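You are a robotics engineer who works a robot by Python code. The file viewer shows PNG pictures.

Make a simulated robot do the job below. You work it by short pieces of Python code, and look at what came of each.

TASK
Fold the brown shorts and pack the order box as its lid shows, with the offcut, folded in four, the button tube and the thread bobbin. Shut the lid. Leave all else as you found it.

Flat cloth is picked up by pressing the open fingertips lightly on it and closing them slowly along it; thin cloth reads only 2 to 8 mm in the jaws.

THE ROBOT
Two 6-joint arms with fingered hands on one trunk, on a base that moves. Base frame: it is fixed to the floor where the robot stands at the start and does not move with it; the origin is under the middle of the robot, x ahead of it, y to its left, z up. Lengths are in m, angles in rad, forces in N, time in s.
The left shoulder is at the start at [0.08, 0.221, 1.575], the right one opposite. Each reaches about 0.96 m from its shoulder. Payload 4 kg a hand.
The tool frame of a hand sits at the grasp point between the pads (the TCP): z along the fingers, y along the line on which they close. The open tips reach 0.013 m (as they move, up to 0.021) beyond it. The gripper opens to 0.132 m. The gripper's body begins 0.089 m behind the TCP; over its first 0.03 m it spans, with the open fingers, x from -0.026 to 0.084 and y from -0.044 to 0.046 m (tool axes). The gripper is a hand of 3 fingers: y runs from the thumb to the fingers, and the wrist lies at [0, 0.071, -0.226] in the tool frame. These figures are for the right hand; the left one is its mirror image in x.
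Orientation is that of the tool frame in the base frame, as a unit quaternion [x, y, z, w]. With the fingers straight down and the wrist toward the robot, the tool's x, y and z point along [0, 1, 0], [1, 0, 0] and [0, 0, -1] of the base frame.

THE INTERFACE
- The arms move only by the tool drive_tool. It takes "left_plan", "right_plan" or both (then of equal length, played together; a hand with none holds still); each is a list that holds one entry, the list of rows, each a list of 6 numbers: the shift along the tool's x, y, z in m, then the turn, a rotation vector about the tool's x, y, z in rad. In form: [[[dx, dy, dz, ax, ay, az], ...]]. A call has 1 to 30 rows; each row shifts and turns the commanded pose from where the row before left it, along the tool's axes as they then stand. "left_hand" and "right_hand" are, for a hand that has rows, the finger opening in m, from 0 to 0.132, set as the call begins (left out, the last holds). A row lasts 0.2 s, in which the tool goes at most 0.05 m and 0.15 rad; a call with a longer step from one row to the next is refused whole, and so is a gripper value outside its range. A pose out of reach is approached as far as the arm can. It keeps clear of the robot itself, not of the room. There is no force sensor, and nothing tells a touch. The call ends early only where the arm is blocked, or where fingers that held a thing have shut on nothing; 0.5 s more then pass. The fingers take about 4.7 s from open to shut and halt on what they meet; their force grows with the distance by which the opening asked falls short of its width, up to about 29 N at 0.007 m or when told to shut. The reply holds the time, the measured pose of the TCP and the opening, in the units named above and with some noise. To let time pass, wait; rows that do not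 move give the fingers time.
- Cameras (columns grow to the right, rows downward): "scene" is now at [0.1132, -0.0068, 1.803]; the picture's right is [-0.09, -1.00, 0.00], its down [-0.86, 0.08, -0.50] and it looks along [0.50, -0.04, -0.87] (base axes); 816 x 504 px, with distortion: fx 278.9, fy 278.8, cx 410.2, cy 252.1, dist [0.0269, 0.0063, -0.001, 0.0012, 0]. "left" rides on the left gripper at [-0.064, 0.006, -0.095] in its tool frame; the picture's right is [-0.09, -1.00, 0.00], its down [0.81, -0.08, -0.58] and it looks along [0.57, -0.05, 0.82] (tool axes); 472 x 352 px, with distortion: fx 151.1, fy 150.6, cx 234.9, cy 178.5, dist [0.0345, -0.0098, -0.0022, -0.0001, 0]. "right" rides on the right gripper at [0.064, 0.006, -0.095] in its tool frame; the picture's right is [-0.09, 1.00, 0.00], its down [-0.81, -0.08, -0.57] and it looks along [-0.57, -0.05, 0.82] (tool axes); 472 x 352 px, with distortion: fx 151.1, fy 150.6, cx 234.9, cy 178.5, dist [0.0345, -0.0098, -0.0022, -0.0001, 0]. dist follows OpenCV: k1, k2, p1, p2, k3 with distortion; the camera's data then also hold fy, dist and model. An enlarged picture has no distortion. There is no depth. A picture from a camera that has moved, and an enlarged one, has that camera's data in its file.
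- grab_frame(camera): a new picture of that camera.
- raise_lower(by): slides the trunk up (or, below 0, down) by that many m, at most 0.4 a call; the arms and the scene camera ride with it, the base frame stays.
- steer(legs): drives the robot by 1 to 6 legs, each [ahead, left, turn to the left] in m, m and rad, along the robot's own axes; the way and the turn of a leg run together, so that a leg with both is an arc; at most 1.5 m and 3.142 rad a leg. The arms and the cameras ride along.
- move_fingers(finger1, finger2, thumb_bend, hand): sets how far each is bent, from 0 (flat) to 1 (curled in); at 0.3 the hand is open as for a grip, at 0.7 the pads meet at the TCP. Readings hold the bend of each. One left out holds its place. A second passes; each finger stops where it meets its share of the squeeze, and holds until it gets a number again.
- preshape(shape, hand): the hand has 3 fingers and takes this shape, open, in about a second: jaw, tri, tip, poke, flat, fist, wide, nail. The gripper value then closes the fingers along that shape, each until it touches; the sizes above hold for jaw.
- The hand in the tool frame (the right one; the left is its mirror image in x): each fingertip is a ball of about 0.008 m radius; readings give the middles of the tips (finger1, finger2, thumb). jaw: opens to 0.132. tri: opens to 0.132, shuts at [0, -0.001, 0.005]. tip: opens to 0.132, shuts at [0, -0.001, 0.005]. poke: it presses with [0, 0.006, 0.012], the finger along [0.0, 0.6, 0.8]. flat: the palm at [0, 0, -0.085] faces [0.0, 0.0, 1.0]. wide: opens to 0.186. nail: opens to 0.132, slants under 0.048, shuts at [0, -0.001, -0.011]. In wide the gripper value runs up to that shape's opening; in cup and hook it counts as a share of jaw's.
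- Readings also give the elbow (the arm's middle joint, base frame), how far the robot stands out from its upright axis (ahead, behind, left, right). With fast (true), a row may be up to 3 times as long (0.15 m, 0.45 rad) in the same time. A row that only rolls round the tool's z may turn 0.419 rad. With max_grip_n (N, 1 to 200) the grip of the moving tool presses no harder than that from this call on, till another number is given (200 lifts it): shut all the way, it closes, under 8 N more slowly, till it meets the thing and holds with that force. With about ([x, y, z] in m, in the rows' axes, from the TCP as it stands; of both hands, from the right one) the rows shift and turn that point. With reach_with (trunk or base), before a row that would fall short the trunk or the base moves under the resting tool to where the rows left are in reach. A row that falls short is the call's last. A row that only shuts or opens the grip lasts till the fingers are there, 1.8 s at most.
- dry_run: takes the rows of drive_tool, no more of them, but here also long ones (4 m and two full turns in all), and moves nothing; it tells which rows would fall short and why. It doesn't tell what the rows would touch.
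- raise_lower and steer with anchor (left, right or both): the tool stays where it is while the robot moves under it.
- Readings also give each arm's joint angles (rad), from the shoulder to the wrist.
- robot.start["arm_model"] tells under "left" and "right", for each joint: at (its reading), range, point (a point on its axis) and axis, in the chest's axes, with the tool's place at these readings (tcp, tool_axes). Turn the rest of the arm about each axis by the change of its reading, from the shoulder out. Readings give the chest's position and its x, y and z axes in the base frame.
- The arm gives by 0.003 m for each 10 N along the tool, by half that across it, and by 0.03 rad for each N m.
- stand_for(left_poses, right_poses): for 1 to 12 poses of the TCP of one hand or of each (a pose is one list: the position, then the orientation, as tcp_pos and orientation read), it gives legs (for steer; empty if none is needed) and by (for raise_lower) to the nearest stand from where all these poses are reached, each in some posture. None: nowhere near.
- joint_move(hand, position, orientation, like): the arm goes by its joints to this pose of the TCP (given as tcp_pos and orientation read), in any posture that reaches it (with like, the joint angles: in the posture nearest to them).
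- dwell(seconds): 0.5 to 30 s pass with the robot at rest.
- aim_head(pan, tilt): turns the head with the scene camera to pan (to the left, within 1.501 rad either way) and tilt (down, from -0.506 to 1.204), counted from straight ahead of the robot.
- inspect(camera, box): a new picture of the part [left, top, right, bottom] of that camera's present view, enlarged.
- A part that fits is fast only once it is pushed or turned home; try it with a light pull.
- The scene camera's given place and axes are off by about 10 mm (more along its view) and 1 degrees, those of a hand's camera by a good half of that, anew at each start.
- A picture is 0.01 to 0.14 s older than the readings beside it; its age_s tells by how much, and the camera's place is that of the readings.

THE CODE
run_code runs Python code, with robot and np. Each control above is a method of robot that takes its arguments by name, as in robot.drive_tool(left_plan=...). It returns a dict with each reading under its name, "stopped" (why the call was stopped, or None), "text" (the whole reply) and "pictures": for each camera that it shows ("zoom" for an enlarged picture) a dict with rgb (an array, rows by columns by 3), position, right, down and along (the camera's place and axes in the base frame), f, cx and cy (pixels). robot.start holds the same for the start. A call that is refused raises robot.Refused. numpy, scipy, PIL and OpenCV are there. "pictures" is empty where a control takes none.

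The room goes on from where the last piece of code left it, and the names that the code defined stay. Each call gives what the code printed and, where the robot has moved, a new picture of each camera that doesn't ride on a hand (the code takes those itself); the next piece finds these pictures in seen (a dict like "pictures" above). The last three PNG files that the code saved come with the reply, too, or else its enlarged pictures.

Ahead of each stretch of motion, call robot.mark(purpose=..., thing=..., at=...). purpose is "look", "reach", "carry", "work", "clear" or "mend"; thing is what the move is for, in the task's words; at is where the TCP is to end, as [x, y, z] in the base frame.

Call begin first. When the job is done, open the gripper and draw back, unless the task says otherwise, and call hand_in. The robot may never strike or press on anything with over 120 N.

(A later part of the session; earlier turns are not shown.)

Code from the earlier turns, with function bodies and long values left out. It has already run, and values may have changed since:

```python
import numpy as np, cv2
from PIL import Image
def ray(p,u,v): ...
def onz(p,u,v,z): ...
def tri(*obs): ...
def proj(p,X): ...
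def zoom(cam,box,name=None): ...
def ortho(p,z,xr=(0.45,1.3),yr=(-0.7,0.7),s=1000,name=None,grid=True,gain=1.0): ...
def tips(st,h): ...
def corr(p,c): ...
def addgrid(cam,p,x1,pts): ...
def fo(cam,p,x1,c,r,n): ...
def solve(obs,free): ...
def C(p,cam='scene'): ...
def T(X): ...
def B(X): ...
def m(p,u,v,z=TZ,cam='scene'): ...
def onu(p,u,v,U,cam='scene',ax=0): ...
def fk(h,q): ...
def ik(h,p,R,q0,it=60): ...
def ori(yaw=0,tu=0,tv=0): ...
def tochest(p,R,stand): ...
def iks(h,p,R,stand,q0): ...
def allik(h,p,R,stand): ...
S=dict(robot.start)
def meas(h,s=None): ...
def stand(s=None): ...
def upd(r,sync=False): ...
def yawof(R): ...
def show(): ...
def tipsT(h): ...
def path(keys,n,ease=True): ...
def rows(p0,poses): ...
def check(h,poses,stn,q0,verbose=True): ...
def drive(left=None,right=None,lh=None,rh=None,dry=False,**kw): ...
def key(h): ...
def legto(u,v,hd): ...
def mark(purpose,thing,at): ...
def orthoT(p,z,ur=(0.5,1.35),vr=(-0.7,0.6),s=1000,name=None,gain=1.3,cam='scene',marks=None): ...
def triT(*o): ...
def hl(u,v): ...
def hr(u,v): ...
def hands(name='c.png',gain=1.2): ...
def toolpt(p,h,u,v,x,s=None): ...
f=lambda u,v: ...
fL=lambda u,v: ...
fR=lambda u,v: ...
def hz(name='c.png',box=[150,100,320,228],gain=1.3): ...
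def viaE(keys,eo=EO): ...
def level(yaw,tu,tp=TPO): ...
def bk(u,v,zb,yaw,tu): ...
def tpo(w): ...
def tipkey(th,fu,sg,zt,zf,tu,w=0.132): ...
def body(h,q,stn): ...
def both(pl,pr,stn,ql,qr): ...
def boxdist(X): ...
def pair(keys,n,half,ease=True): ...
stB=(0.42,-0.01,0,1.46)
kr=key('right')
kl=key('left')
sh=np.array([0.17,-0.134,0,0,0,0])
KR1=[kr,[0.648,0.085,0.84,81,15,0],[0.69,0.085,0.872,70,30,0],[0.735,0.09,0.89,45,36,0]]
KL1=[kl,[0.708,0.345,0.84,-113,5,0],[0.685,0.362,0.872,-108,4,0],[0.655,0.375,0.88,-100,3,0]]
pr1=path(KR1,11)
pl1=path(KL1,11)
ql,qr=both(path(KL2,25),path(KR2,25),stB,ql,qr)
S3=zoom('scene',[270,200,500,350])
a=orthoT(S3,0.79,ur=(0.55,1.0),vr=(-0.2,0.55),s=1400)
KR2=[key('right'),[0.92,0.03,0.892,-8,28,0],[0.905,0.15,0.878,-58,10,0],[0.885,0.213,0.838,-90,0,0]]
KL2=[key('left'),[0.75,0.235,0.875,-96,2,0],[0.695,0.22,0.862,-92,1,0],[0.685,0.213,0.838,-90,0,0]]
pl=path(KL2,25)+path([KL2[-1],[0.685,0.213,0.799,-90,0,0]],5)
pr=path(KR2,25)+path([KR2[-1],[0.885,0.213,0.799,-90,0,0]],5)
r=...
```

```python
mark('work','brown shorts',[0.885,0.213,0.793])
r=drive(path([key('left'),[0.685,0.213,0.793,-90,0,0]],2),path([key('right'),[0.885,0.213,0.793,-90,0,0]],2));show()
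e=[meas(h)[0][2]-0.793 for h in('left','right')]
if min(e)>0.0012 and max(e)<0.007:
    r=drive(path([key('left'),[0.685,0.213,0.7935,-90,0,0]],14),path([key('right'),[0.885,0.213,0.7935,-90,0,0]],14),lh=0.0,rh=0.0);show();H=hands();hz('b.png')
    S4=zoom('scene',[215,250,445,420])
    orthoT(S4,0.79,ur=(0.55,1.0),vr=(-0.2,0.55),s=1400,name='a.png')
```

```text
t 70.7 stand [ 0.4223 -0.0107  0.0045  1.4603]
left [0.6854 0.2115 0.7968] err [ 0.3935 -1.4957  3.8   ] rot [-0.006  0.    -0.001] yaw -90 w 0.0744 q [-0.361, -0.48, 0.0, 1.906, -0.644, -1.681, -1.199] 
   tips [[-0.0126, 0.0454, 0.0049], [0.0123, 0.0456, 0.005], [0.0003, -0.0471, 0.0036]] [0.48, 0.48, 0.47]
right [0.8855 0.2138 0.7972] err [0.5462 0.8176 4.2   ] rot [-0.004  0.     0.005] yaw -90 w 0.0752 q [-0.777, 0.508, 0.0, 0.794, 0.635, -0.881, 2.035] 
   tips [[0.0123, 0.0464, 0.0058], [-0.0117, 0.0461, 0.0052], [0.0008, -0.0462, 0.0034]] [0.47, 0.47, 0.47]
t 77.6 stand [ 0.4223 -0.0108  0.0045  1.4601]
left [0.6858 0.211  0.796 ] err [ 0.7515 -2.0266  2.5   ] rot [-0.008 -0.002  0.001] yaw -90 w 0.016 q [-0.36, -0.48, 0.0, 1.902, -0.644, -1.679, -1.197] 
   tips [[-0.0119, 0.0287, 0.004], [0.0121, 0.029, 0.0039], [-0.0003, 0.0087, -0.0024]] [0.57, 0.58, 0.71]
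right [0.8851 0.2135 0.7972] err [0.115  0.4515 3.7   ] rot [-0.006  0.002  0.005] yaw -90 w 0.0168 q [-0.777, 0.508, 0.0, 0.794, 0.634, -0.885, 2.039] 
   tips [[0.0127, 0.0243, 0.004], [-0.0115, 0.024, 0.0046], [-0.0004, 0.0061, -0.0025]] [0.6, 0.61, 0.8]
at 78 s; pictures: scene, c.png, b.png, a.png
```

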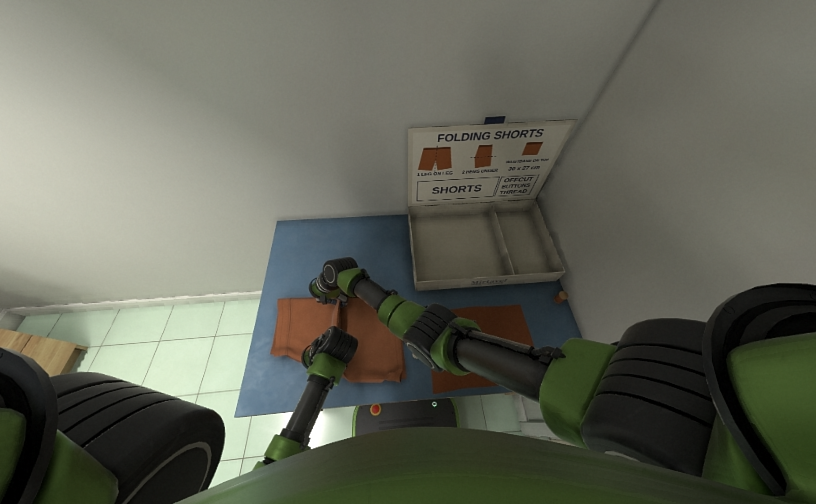

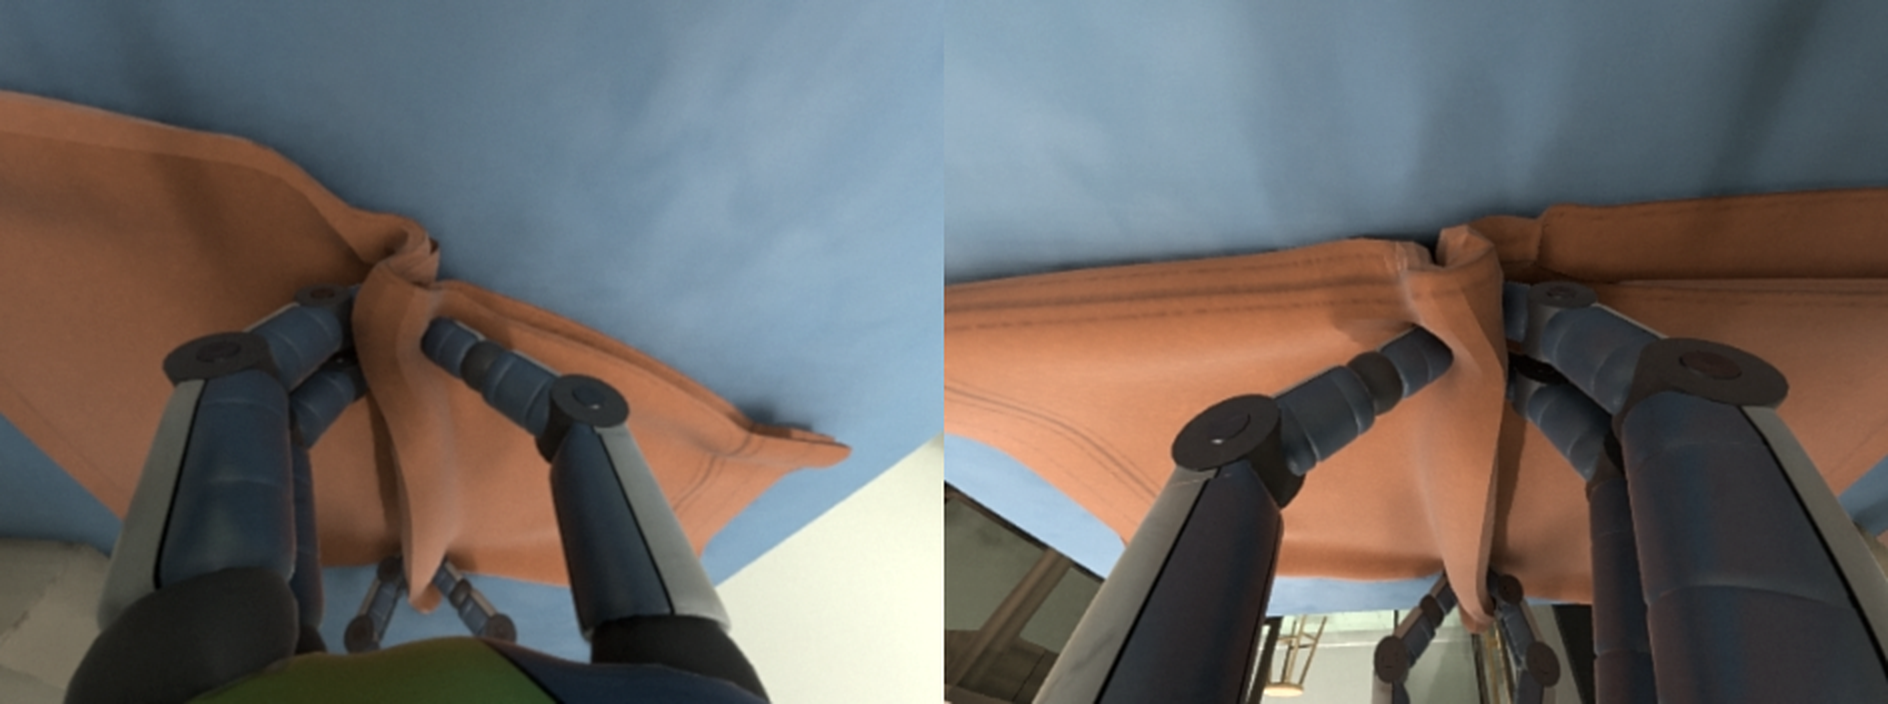

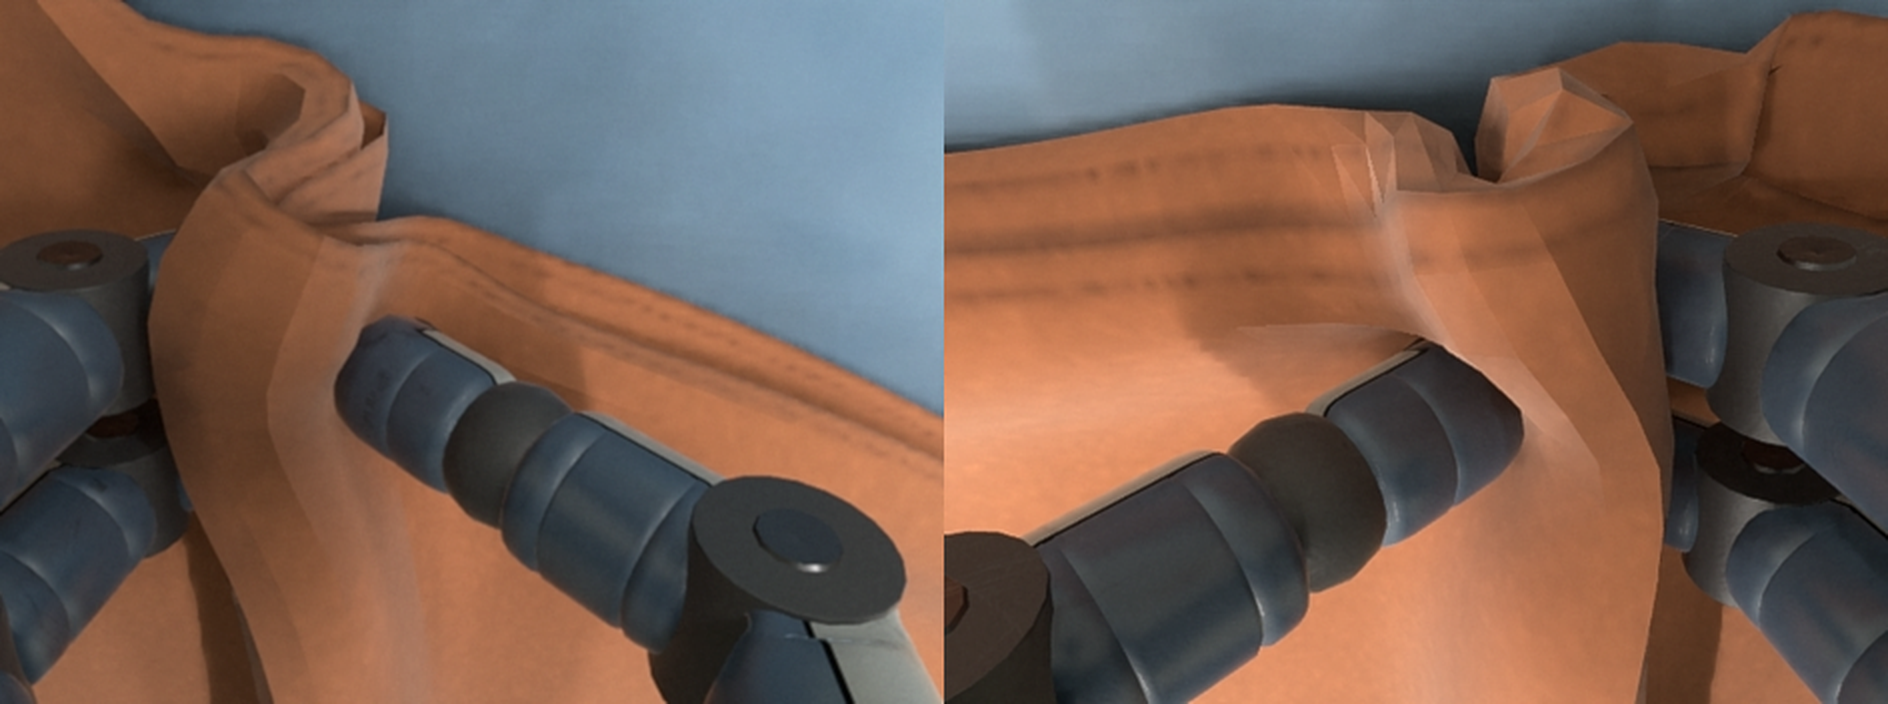

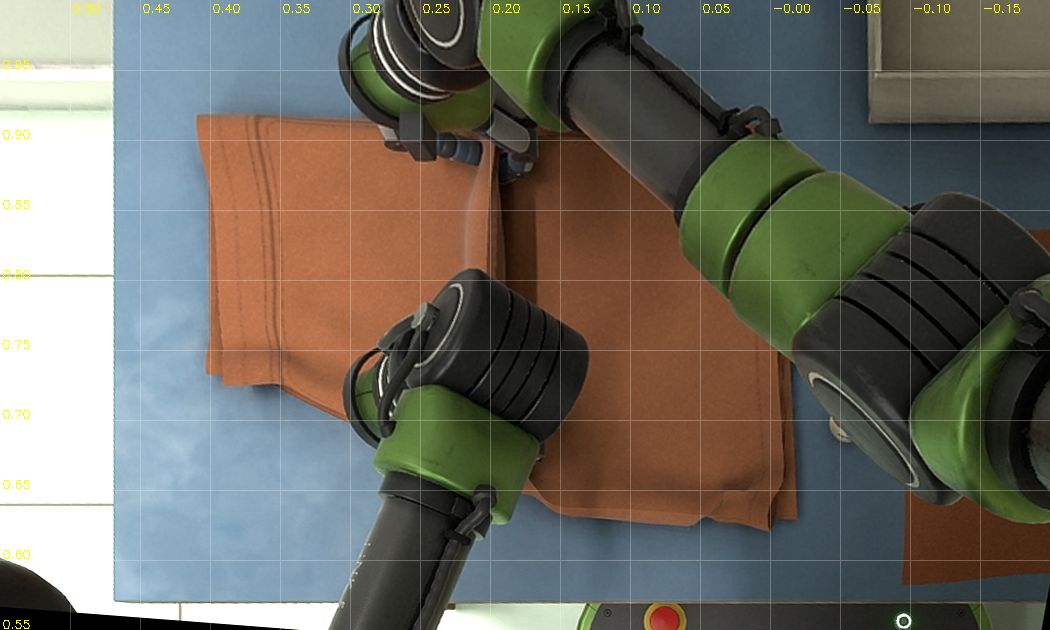

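```python
show()
G1=[0.785,0.213,0.7935,0,0];G2=[0.95,0.12,1.06,-35,10]
L,R_=pair([G1,[0.80,0.208,0.865,-2,0],[0.86,0.185,0.965,-13,3],G2],16,0.1)
ql,qr=both(L,R_,stand(),S['left_joint angles'],S['right_joint angles'])
r=drive(L,R_,dry=True)
if 'every row is in reach' in r['text']:
    mark('work','brown shorts',R_[-1][0])
    r=drive(L,R_);show();H=hands()
    S4=zoom('scene',[260,170,480,350],'a.png')
```

```text
t 77.6 stand [ 0.4223 -0.0108  0.0045  1.4601]
left [0.6858 0.211  0.796 ] err [ 0.7515 -2.0266  2.5   ] rot [-0.008 -0.002  0.001] yaw -90 w 0.016 q [-0.36, -0.48, 0.0, 1.902, -0.644, -1.679, -1.197] 
   tips [[-0.0119, 0.0287, 0.004], [0.0121, 0.029, 0.0039], [-0.0003, 0.0087, -0.0024]] [0.57, 0.58, 0.71]
right [0.8851 0.2135 0.7972] err [0.115  0.4515 3.7   ] rot [-0.006  0.002  0.005] yaw -90 w 0.0168 q [-0.777, 0.508, 0.0, 0.794, 0.634, -0.885, 2.039] 
   tips [[0.0127, 0.0243, 0.004], [-0.0115, 0.024, 0.0046], [-0.0004, 0.0061, -0.0025]] [0.6, 0.61, 0.8]
left maxerr 0.0002 bad [] margin [1.48 0.66 0.28 1.98 0.08 0.77] maxstep 0.11 qend [-0.39 -0.01  0.    2.25 -0.88 -1.84 -2.23] elbow [0.54 0.2  1.09] minz 1.08 wrist [0.81 0.09 1.27]
right maxerr 0.0000 bad [] margin [1.09 1.58 0.78 2.23 0.7  0.34] maxstep 0.07 qend [-0.41  0.42  0.    1.65  0.42 -1.31  2.66] elbow [ 0.68 -0.15  1.14] minz 1.14 wrist [ 0.97 -0.03  1.27]
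  arm-arm 0.046@4 box 0.057@0 wall 0.182
every row is in reach
left fingertips at the last pose, as now bent (base frame): [[0.827, 0.229, 1.05], [0.847, 0.217, 1.05], [0.846, 0.239, 1.059]]
right fingertips at the last pose, as now bent (base frame): [[1.022, 0.12, 1.051], [1.002, 0.132, 1.051], [1.02, 0.14, 1.061]]
t 81.6 stand [ 0.4223 -0.0108  0.0045  1.46  ]
left [0.8688 0.1763 1.0583] err [ 0.7479 -1.1041 -1.7   ] rot [ 0.003 -0.004  0.001] yaw -125 w 0.0148 q [-0.394, -0.014, 0.0, 2.26, -0.895, -1.843, -2.225] 
   tips [[-0.0119, 0.0287, 0.004], [0.0117, 0.0286, 0.004], [-0.0003, 0.0087, -0.0024]] [0.58, 0.58, 0.71]
right [1.0326 0.0626 1.0588] err [ 0.7121 -0.0004 -1.2   ] rot [-0.006  0.002  0.003] yaw -125 w 0.0144 q [-0.417, 0.429, 0.0, 1.656, 0.419, -1.318, 2.655] 
   tips [[0.0115, 0.0236, 0.0055], [-0.0116, 0.0239, 0.0056], [-0.0004, 0.0061, -0.0025]] [0.61, 0.61, 0.77]
at 83 s; pictures: scene, c.png, a.png
```

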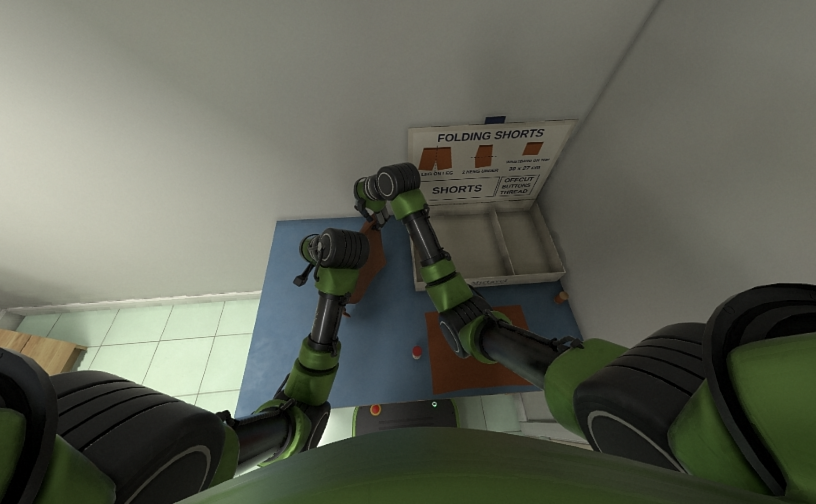

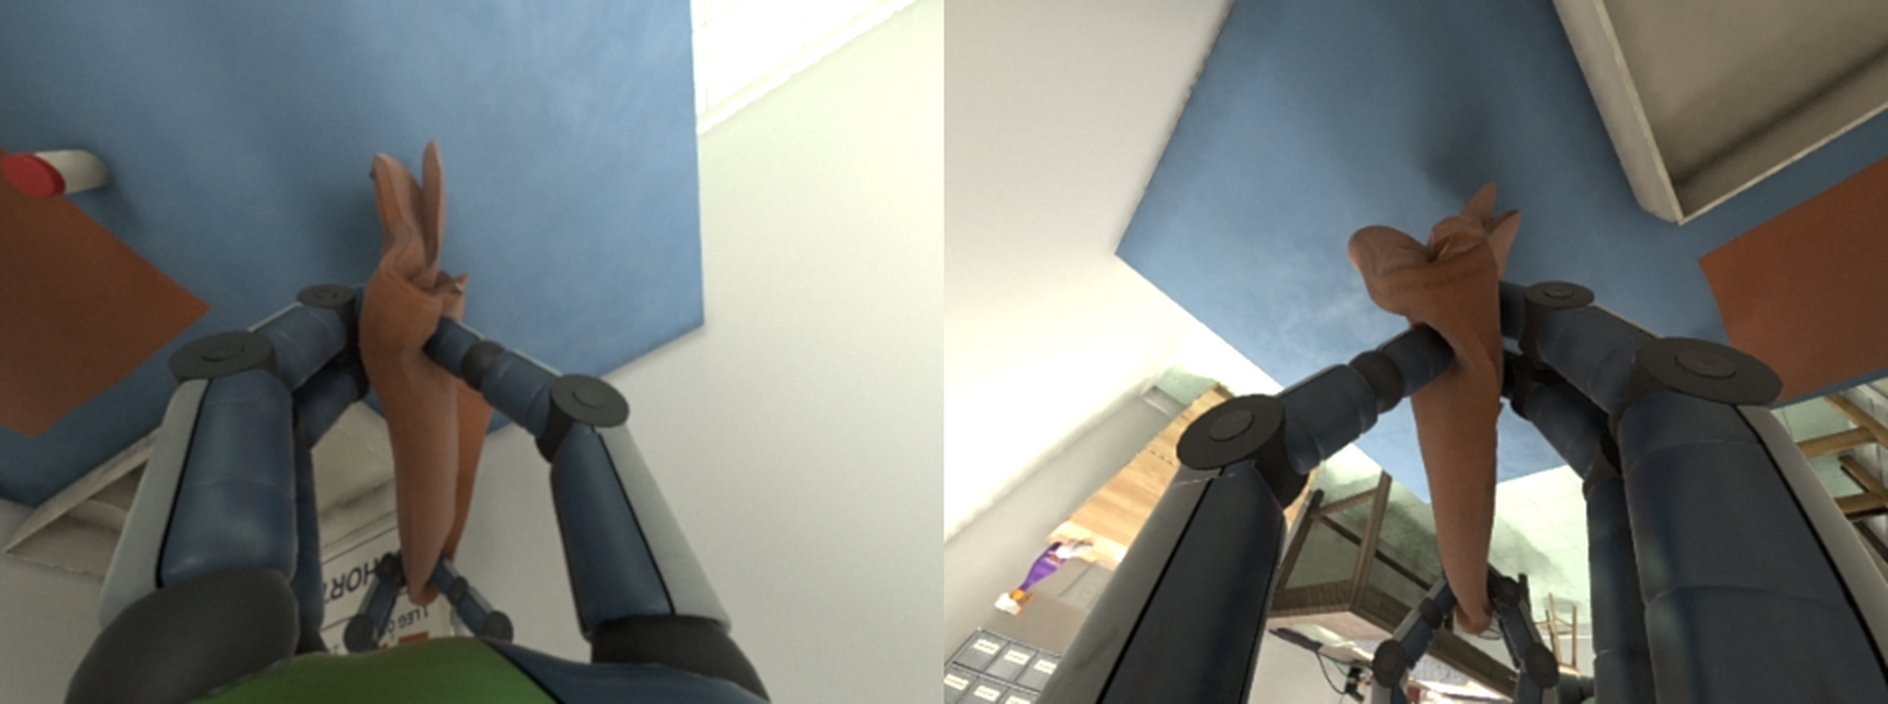

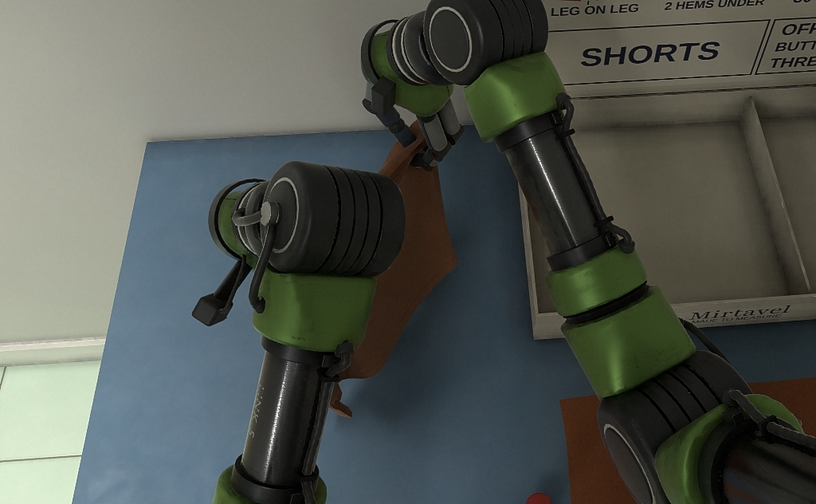

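```python
G3=[1.165,-0.262,1.11,-90,27]
L,R_=pair([G2,[1.02,0.02,1.12,-54,17],[1.10,-0.13,1.135,-75,23],G3],17,0.1)
ql,qr=both(L,R_,stand(),S['left_joint angles'],S['right_joint angles'])
L2,R2p=pair([G3,[1.2,-0.262,1.02,-90,27],[1.115,-0.262,0.905,-90,18],[1.01,-0.262,0.825,-90,5]],18,0.1)
both(L2,R2p,stand(),ql,qr)
r=drive(L,R_,dry=True)
if 'every row is in reach' in r['text']:
    mark('carry','brown shorts',R_[-1][0])
    r=drive(L,R_);show();H=hands()
    S4=zoom('scene',[380,120,590,300],'a.png')
```

```text
left maxerr 0.0000 bad [] margin [1.22 1.17 0.32 1.97 0.17 0.54] maxstep 0.1 qend [-0.65  0.74  0.    1.13 -0.75 -0.95 -2.36] elbow [0.73 0.04 1.21] minz 1.09 wrist [ 1.   -0.16  1.28]
right maxerr 0.0002 bad [] margin [1.48 1.54 0.7  2.44 0.68 0.13] maxstep 0.06 qend [ 0.26  0.44  0.    1.65  0.29 -0.96  2.87] elbow [ 0.7  -0.28  1.14] minz 1.13 wrist [ 1.   -0.36  1.28]
  arm-arm 0.084@0 box 0.056@16 wall 0.073
left maxerr 0.0002 bad [] margin [1.13 1.3  0.54 1.82 1.09 0.67] maxstep 0.09 qend [-0.74  0.58  0.    0.73 -0.71 -0.81 -2.04] elbow [0.68 0.05 1.17] minz 1.17 wrist [ 0.92 -0.16  1.04]
right maxerr 0.0002 bad [] margin [1.56 1.3  0.96 2.48 1.08 0.14] maxstep 0.05 qend [ 0.31  0.15  0.    1.38  0.3  -0.79  2.7 ] elbow [ 0.6  -0.26  1.1 ] minz 1.10 wrist [ 0.92 -0.36  1.04]
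  arm-arm 0.088@17 box 0.020@17 wall 0.038
every row is in reach
left fingertips at the last pose, as now bent (base frame): [[1.15, -0.057, 1.092], [1.153, -0.081, 1.093], [1.166, -0.068, 1.107]]
right fingertips at the last pose, as now bent (base frame): [[1.173, -0.28, 1.094], [1.171, -0.256, 1.094], [1.184, -0.267, 1.109]]
t 90.1 stand [ 0.4223 -0.0108  0.0045  1.46  ]
left [ 1.1655 -0.1627  1.1089] err [ 0.5213 -0.725  -1.1   ] rot [ 0.001 -0.002  0.003] yaw -180 w 0.0148 q [-0.649, 0.735, 0.0, 1.157, -0.752, -0.96, -2.363] 
   tips [[-0.0115, 0.028, 0.0037], [0.0117, 0.0286, 0.004], [-0.0003, 0.0087, -0.0024]] [0.58, 0.59, 0.71]
right [ 1.1654 -0.3621  1.1095] err [ 0.3917 -0.0761 -0.5   ] rot [-0.003 -0.001 -0.001] yaw -180 w 0.0144 q [0.255, 0.442, 0.0, 1.67, 0.283, -0.969, 2.873] 
   tips [[0.0115, 0.0236, 0.0055], [-0.0116, 0.0239, 0.0056], [-0.0004, 0.0061, -0.0025]] [0.61, 0.61, 0.77]
at 91 s; pictures: scene, c.png, a.png
```

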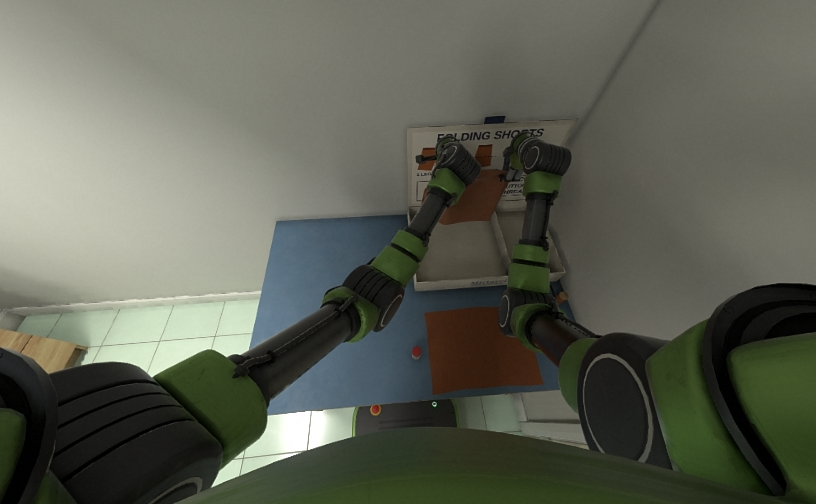

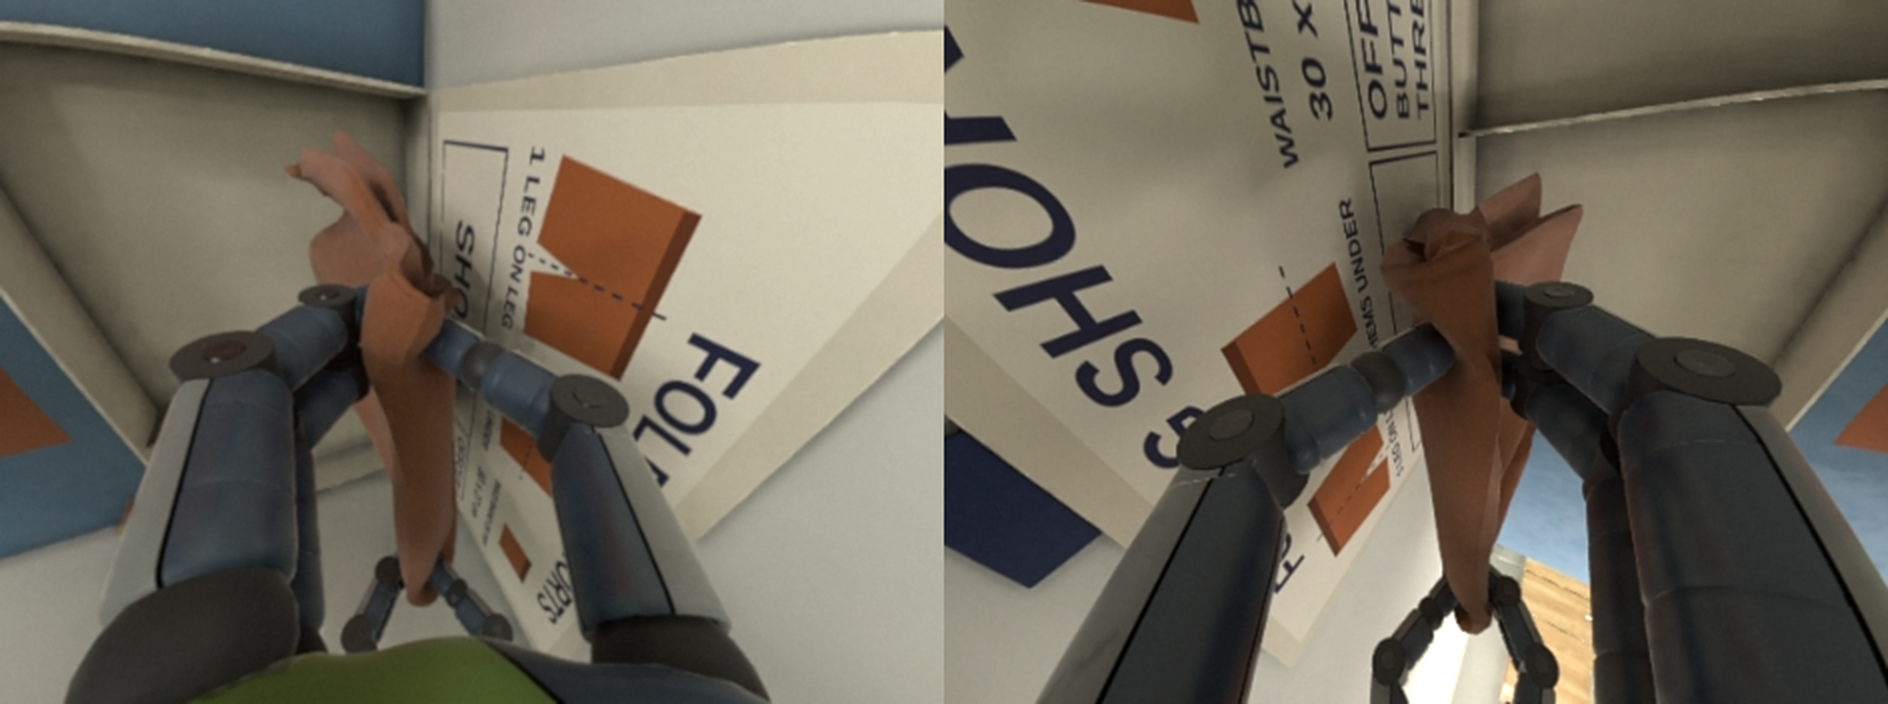

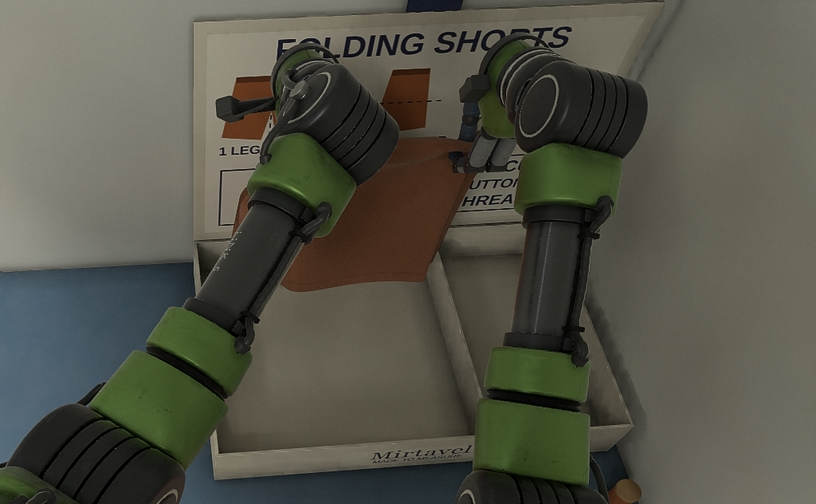

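```python
print('inner hem upper',triT((S4,'scene',425,281),(H['right'],'right',*fR(1582,207))))
for z in(0.88,0.89,0.9):
    print(z,'R',m(H['right'],*fR(1582,207),z,'right'),m(H['right'],*fR(1537,173),z,'right'),'L',m(H['left'],*fL(287,170),z,'left'),m(H['left'],*fL(338,131),z,'left'),m(H['left'],*fL(310,245),z,'left'))
print('divider',m(H['right'],*fR(1462,134),0.851,'right'),m(H['right'],*fR(1880,84),0.851,'right'),'left wall inner',m(H['left'],*fL(424,97),0.853,'left'),m(H['left'],*fL(20,42),0.853,'left'))
```

```text
inner hem upper (array([ 1.127 , -0.3624,  0.8955]), array([0.9, 0.9]))
0.88 R [ 1.1278 -0.3588  0.88  ] [ 1.1654 -0.3842  0.88  ] L [ 1.1231 -0.135   0.88  ] [ 1.1646 -0.1067  0.88  ] [ 1.1276 -0.1915  0.88  ]
0.89 R [ 1.1276 -0.3607  0.89  ] [ 1.164  -0.3852  0.89  ] L [ 1.123  -0.1339  0.89  ] [ 1.1631 -0.1065  0.89  ] [ 1.1273 -0.1886  0.89  ]
0.9 R [ 1.1274 -0.3625  0.9   ] [ 1.1625 -0.3862  0.9   ] L [ 1.1228 -0.1328  0.9   ] [ 1.1616 -0.1064  0.9   ] [ 1.127  -0.1858  0.9   ]
divider [ 1.2391 -0.4151  0.851 ] [ 0.9877 -0.4163  0.851 ] left wall inner [ 1.2455 -0.0757  0.853 ] [ 1.0004 -0.0804  0.853 ]
at 91 s; pictures: none, as the robot has not moved
```

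```python
G4=[1.205,-0.262,1.012,-90,30];G5=[1.015,-0.262,0.826,-90,7]
La,Ra=pair([G3,[1.195,-0.262,1.07,-90,29],G4],6,0.1)
Lb,Rb=pair([G4,[1.16,-0.262,0.975,-90,26],[1.11,-0.262,0.925,-90,20],[1.06,-0.262,0.872,-90,13],G5],18,0.1)
L=La+Lb;R_=Ra+Rb
both(L,R_,stand(),S['left_joint angles'],S['right_joint angles'])
r=drive(L,R_,dry=True)
if 'every row is in reach' in r['text']:
    mark('carry','brown shorts',R_[-1][0])
    r=drive(L,R_);show();H=hands()
    S4=zoom('scene',[390,170,580,310],'a.png')
```

```text
left maxerr 0.0002 bad [] margin [1.13 1.3  0.56 1.74 1.1  0.68] maxstep 0.12 qend [-0.74  0.57  0.    0.73 -0.75 -0.79 -2.  ] elbow [0.68 0.05 1.17] minz 1.17 wrist [ 0.92 -0.16  1.04]
right maxerr 0.0002 bad [] margin [1.55 1.29 0.96 2.45 1.09 0.14] maxstep 0.07 qend [ 0.31  0.14  0.    1.38  0.33 -0.76  2.68] elbow [ 0.59 -0.26  1.1 ] minz 1.10 wrist [ 0.92 -0.36  1.04]
  arm-arm 0.088@6 box 0.019@5 wall 0.036
every row is in reach
left fingertips at the last pose, as now bent (base frame): [[0.997, -0.07, 0.817], [0.999, -0.094, 0.817], [1.016, -0.08, 0.826]]
right fingertips at the last pose, as now bent (base frame): [[1.02, -0.293, 0.818], [1.018, -0.269, 0.818], [1.035, -0.279, 0.828]]
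t 96.2 stand [ 0.4223 -0.0108  0.0045  1.46  ]
left [ 1.0154 -0.1623  0.8251] err [ 0.3576 -0.2988 -0.9   ] rot [0.002 0.002 0.001] yaw -180 w 0.0152 q [-0.735, 0.562, 0.0, 0.759, -0.75, -0.805, -2.016] 
   tips [[-0.0115, 0.028, 0.0037], [0.0117, 0.0286, 0.004], [-0.0003, 0.0087, -0.0024]] [0.58, 0.58, 0.72]
right [ 1.0148 -0.362   0.8257] err [-0.2033 -0.016  -0.3   ] rot [ 0.002 -0.001  0.002] yaw -180 w 0.0144 q [0.307, 0.138, 0.0, 1.393, 0.33, -0.757, 2.684] 
   tips [[0.0115, 0.0236, 0.0055], [-0.0116, 0.0239, 0.0056], [-0.0004, 0.0061, -0.0025]] [0.61, 0.61, 0.78]
at 96 s; pictures: scene, c.png, a.png
```

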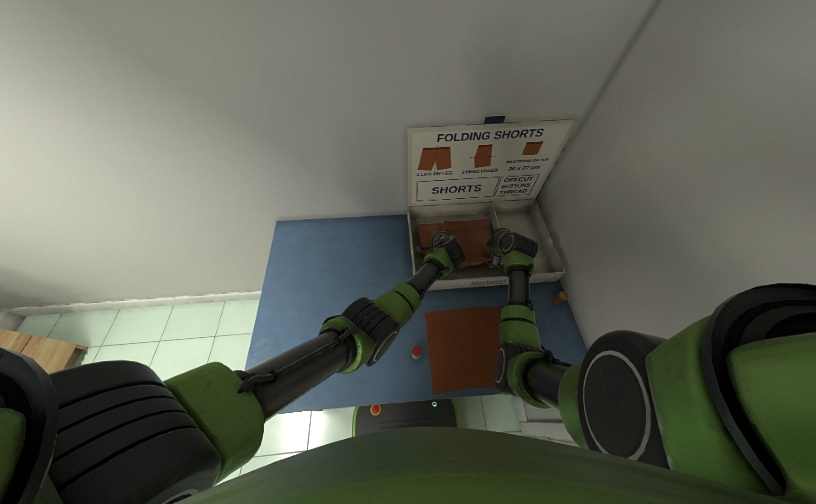

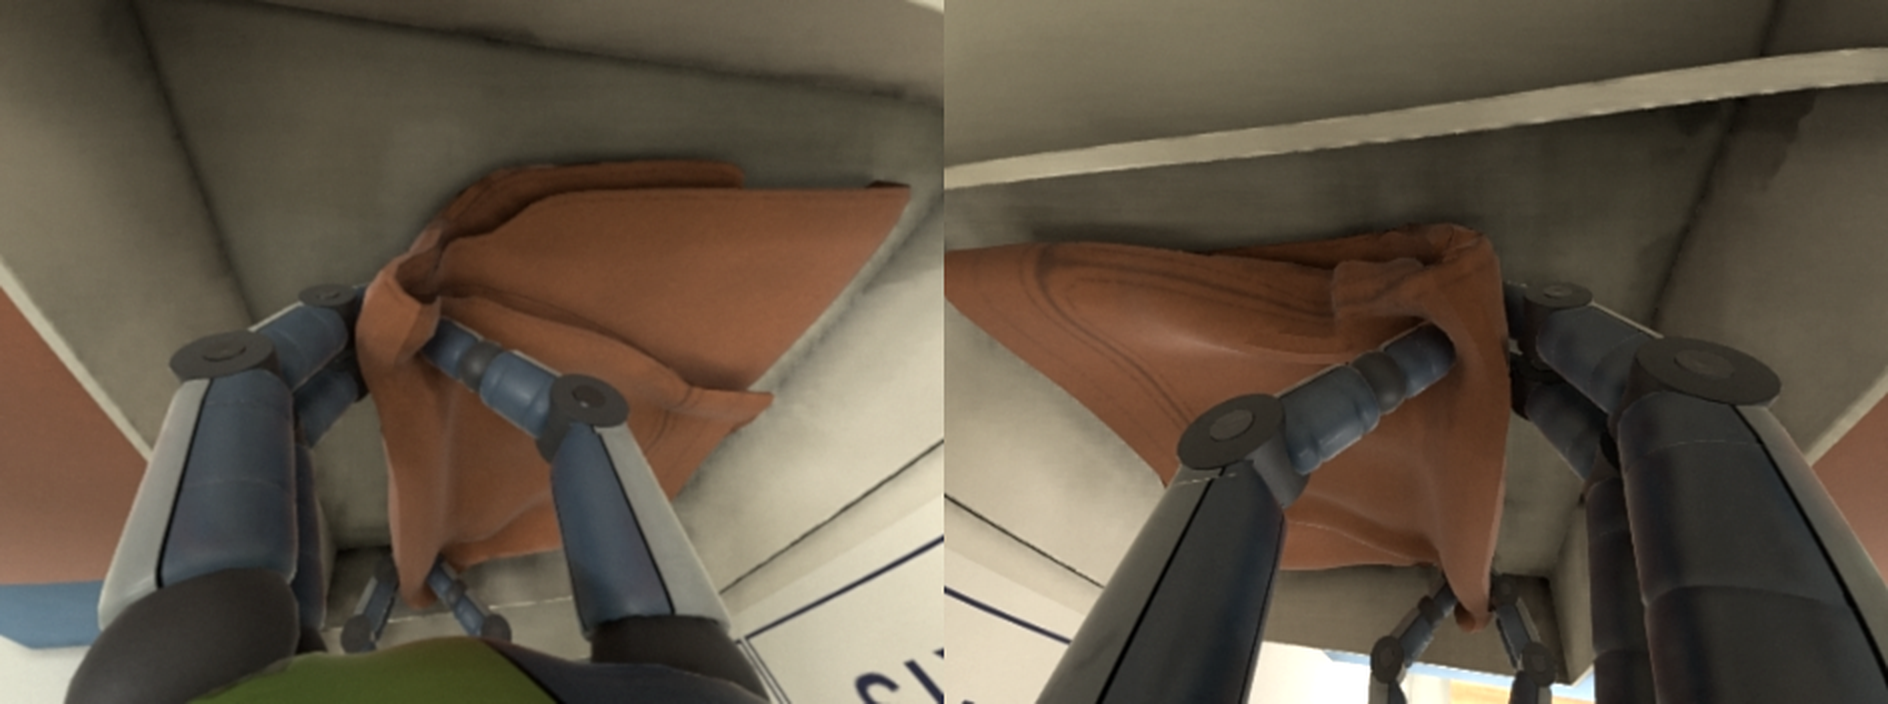

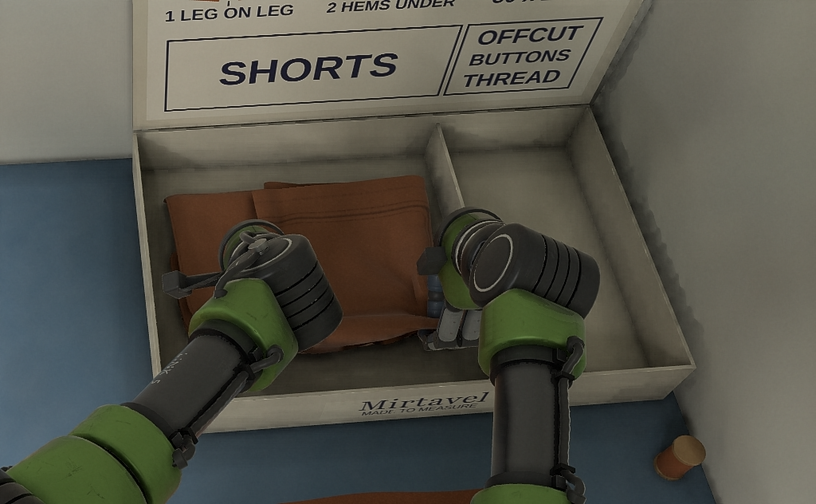

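```python
Za=zoom('scene',[410,210,510,280]);Image.fromarray(np.clip(Za['rgb']*1.9,0,255).astype(np.uint8)).resize((1632,1008),Image.LANCZOS).save('a.png')
Zl=zoom('left',[170,50,470,200]);Image.fromarray(np.clip(Zl['rgb']*1.7,0,255).astype(np.uint8)).resize((1416,1056),Image.LANCZOS).save('b.png')
Zr=zoom('right',[0,90,320,320]);Image.fromarray(np.clip(Zr['rgb']*1.7,0,255).astype(np.uint8)).resize((1416,1056),Image.LANCZOS).save('c.png')
print(m(H['left'],*fL(745,170),0.79,'left'),m(H['left'],*fL(908,187),0.795,'left'))
```

```text
[ 1.1299 -0.1026  0.79  ] [ 1.2072 -0.1026  0.795 ]
at 96 s; pictures: a.png, b.png, c.png
```

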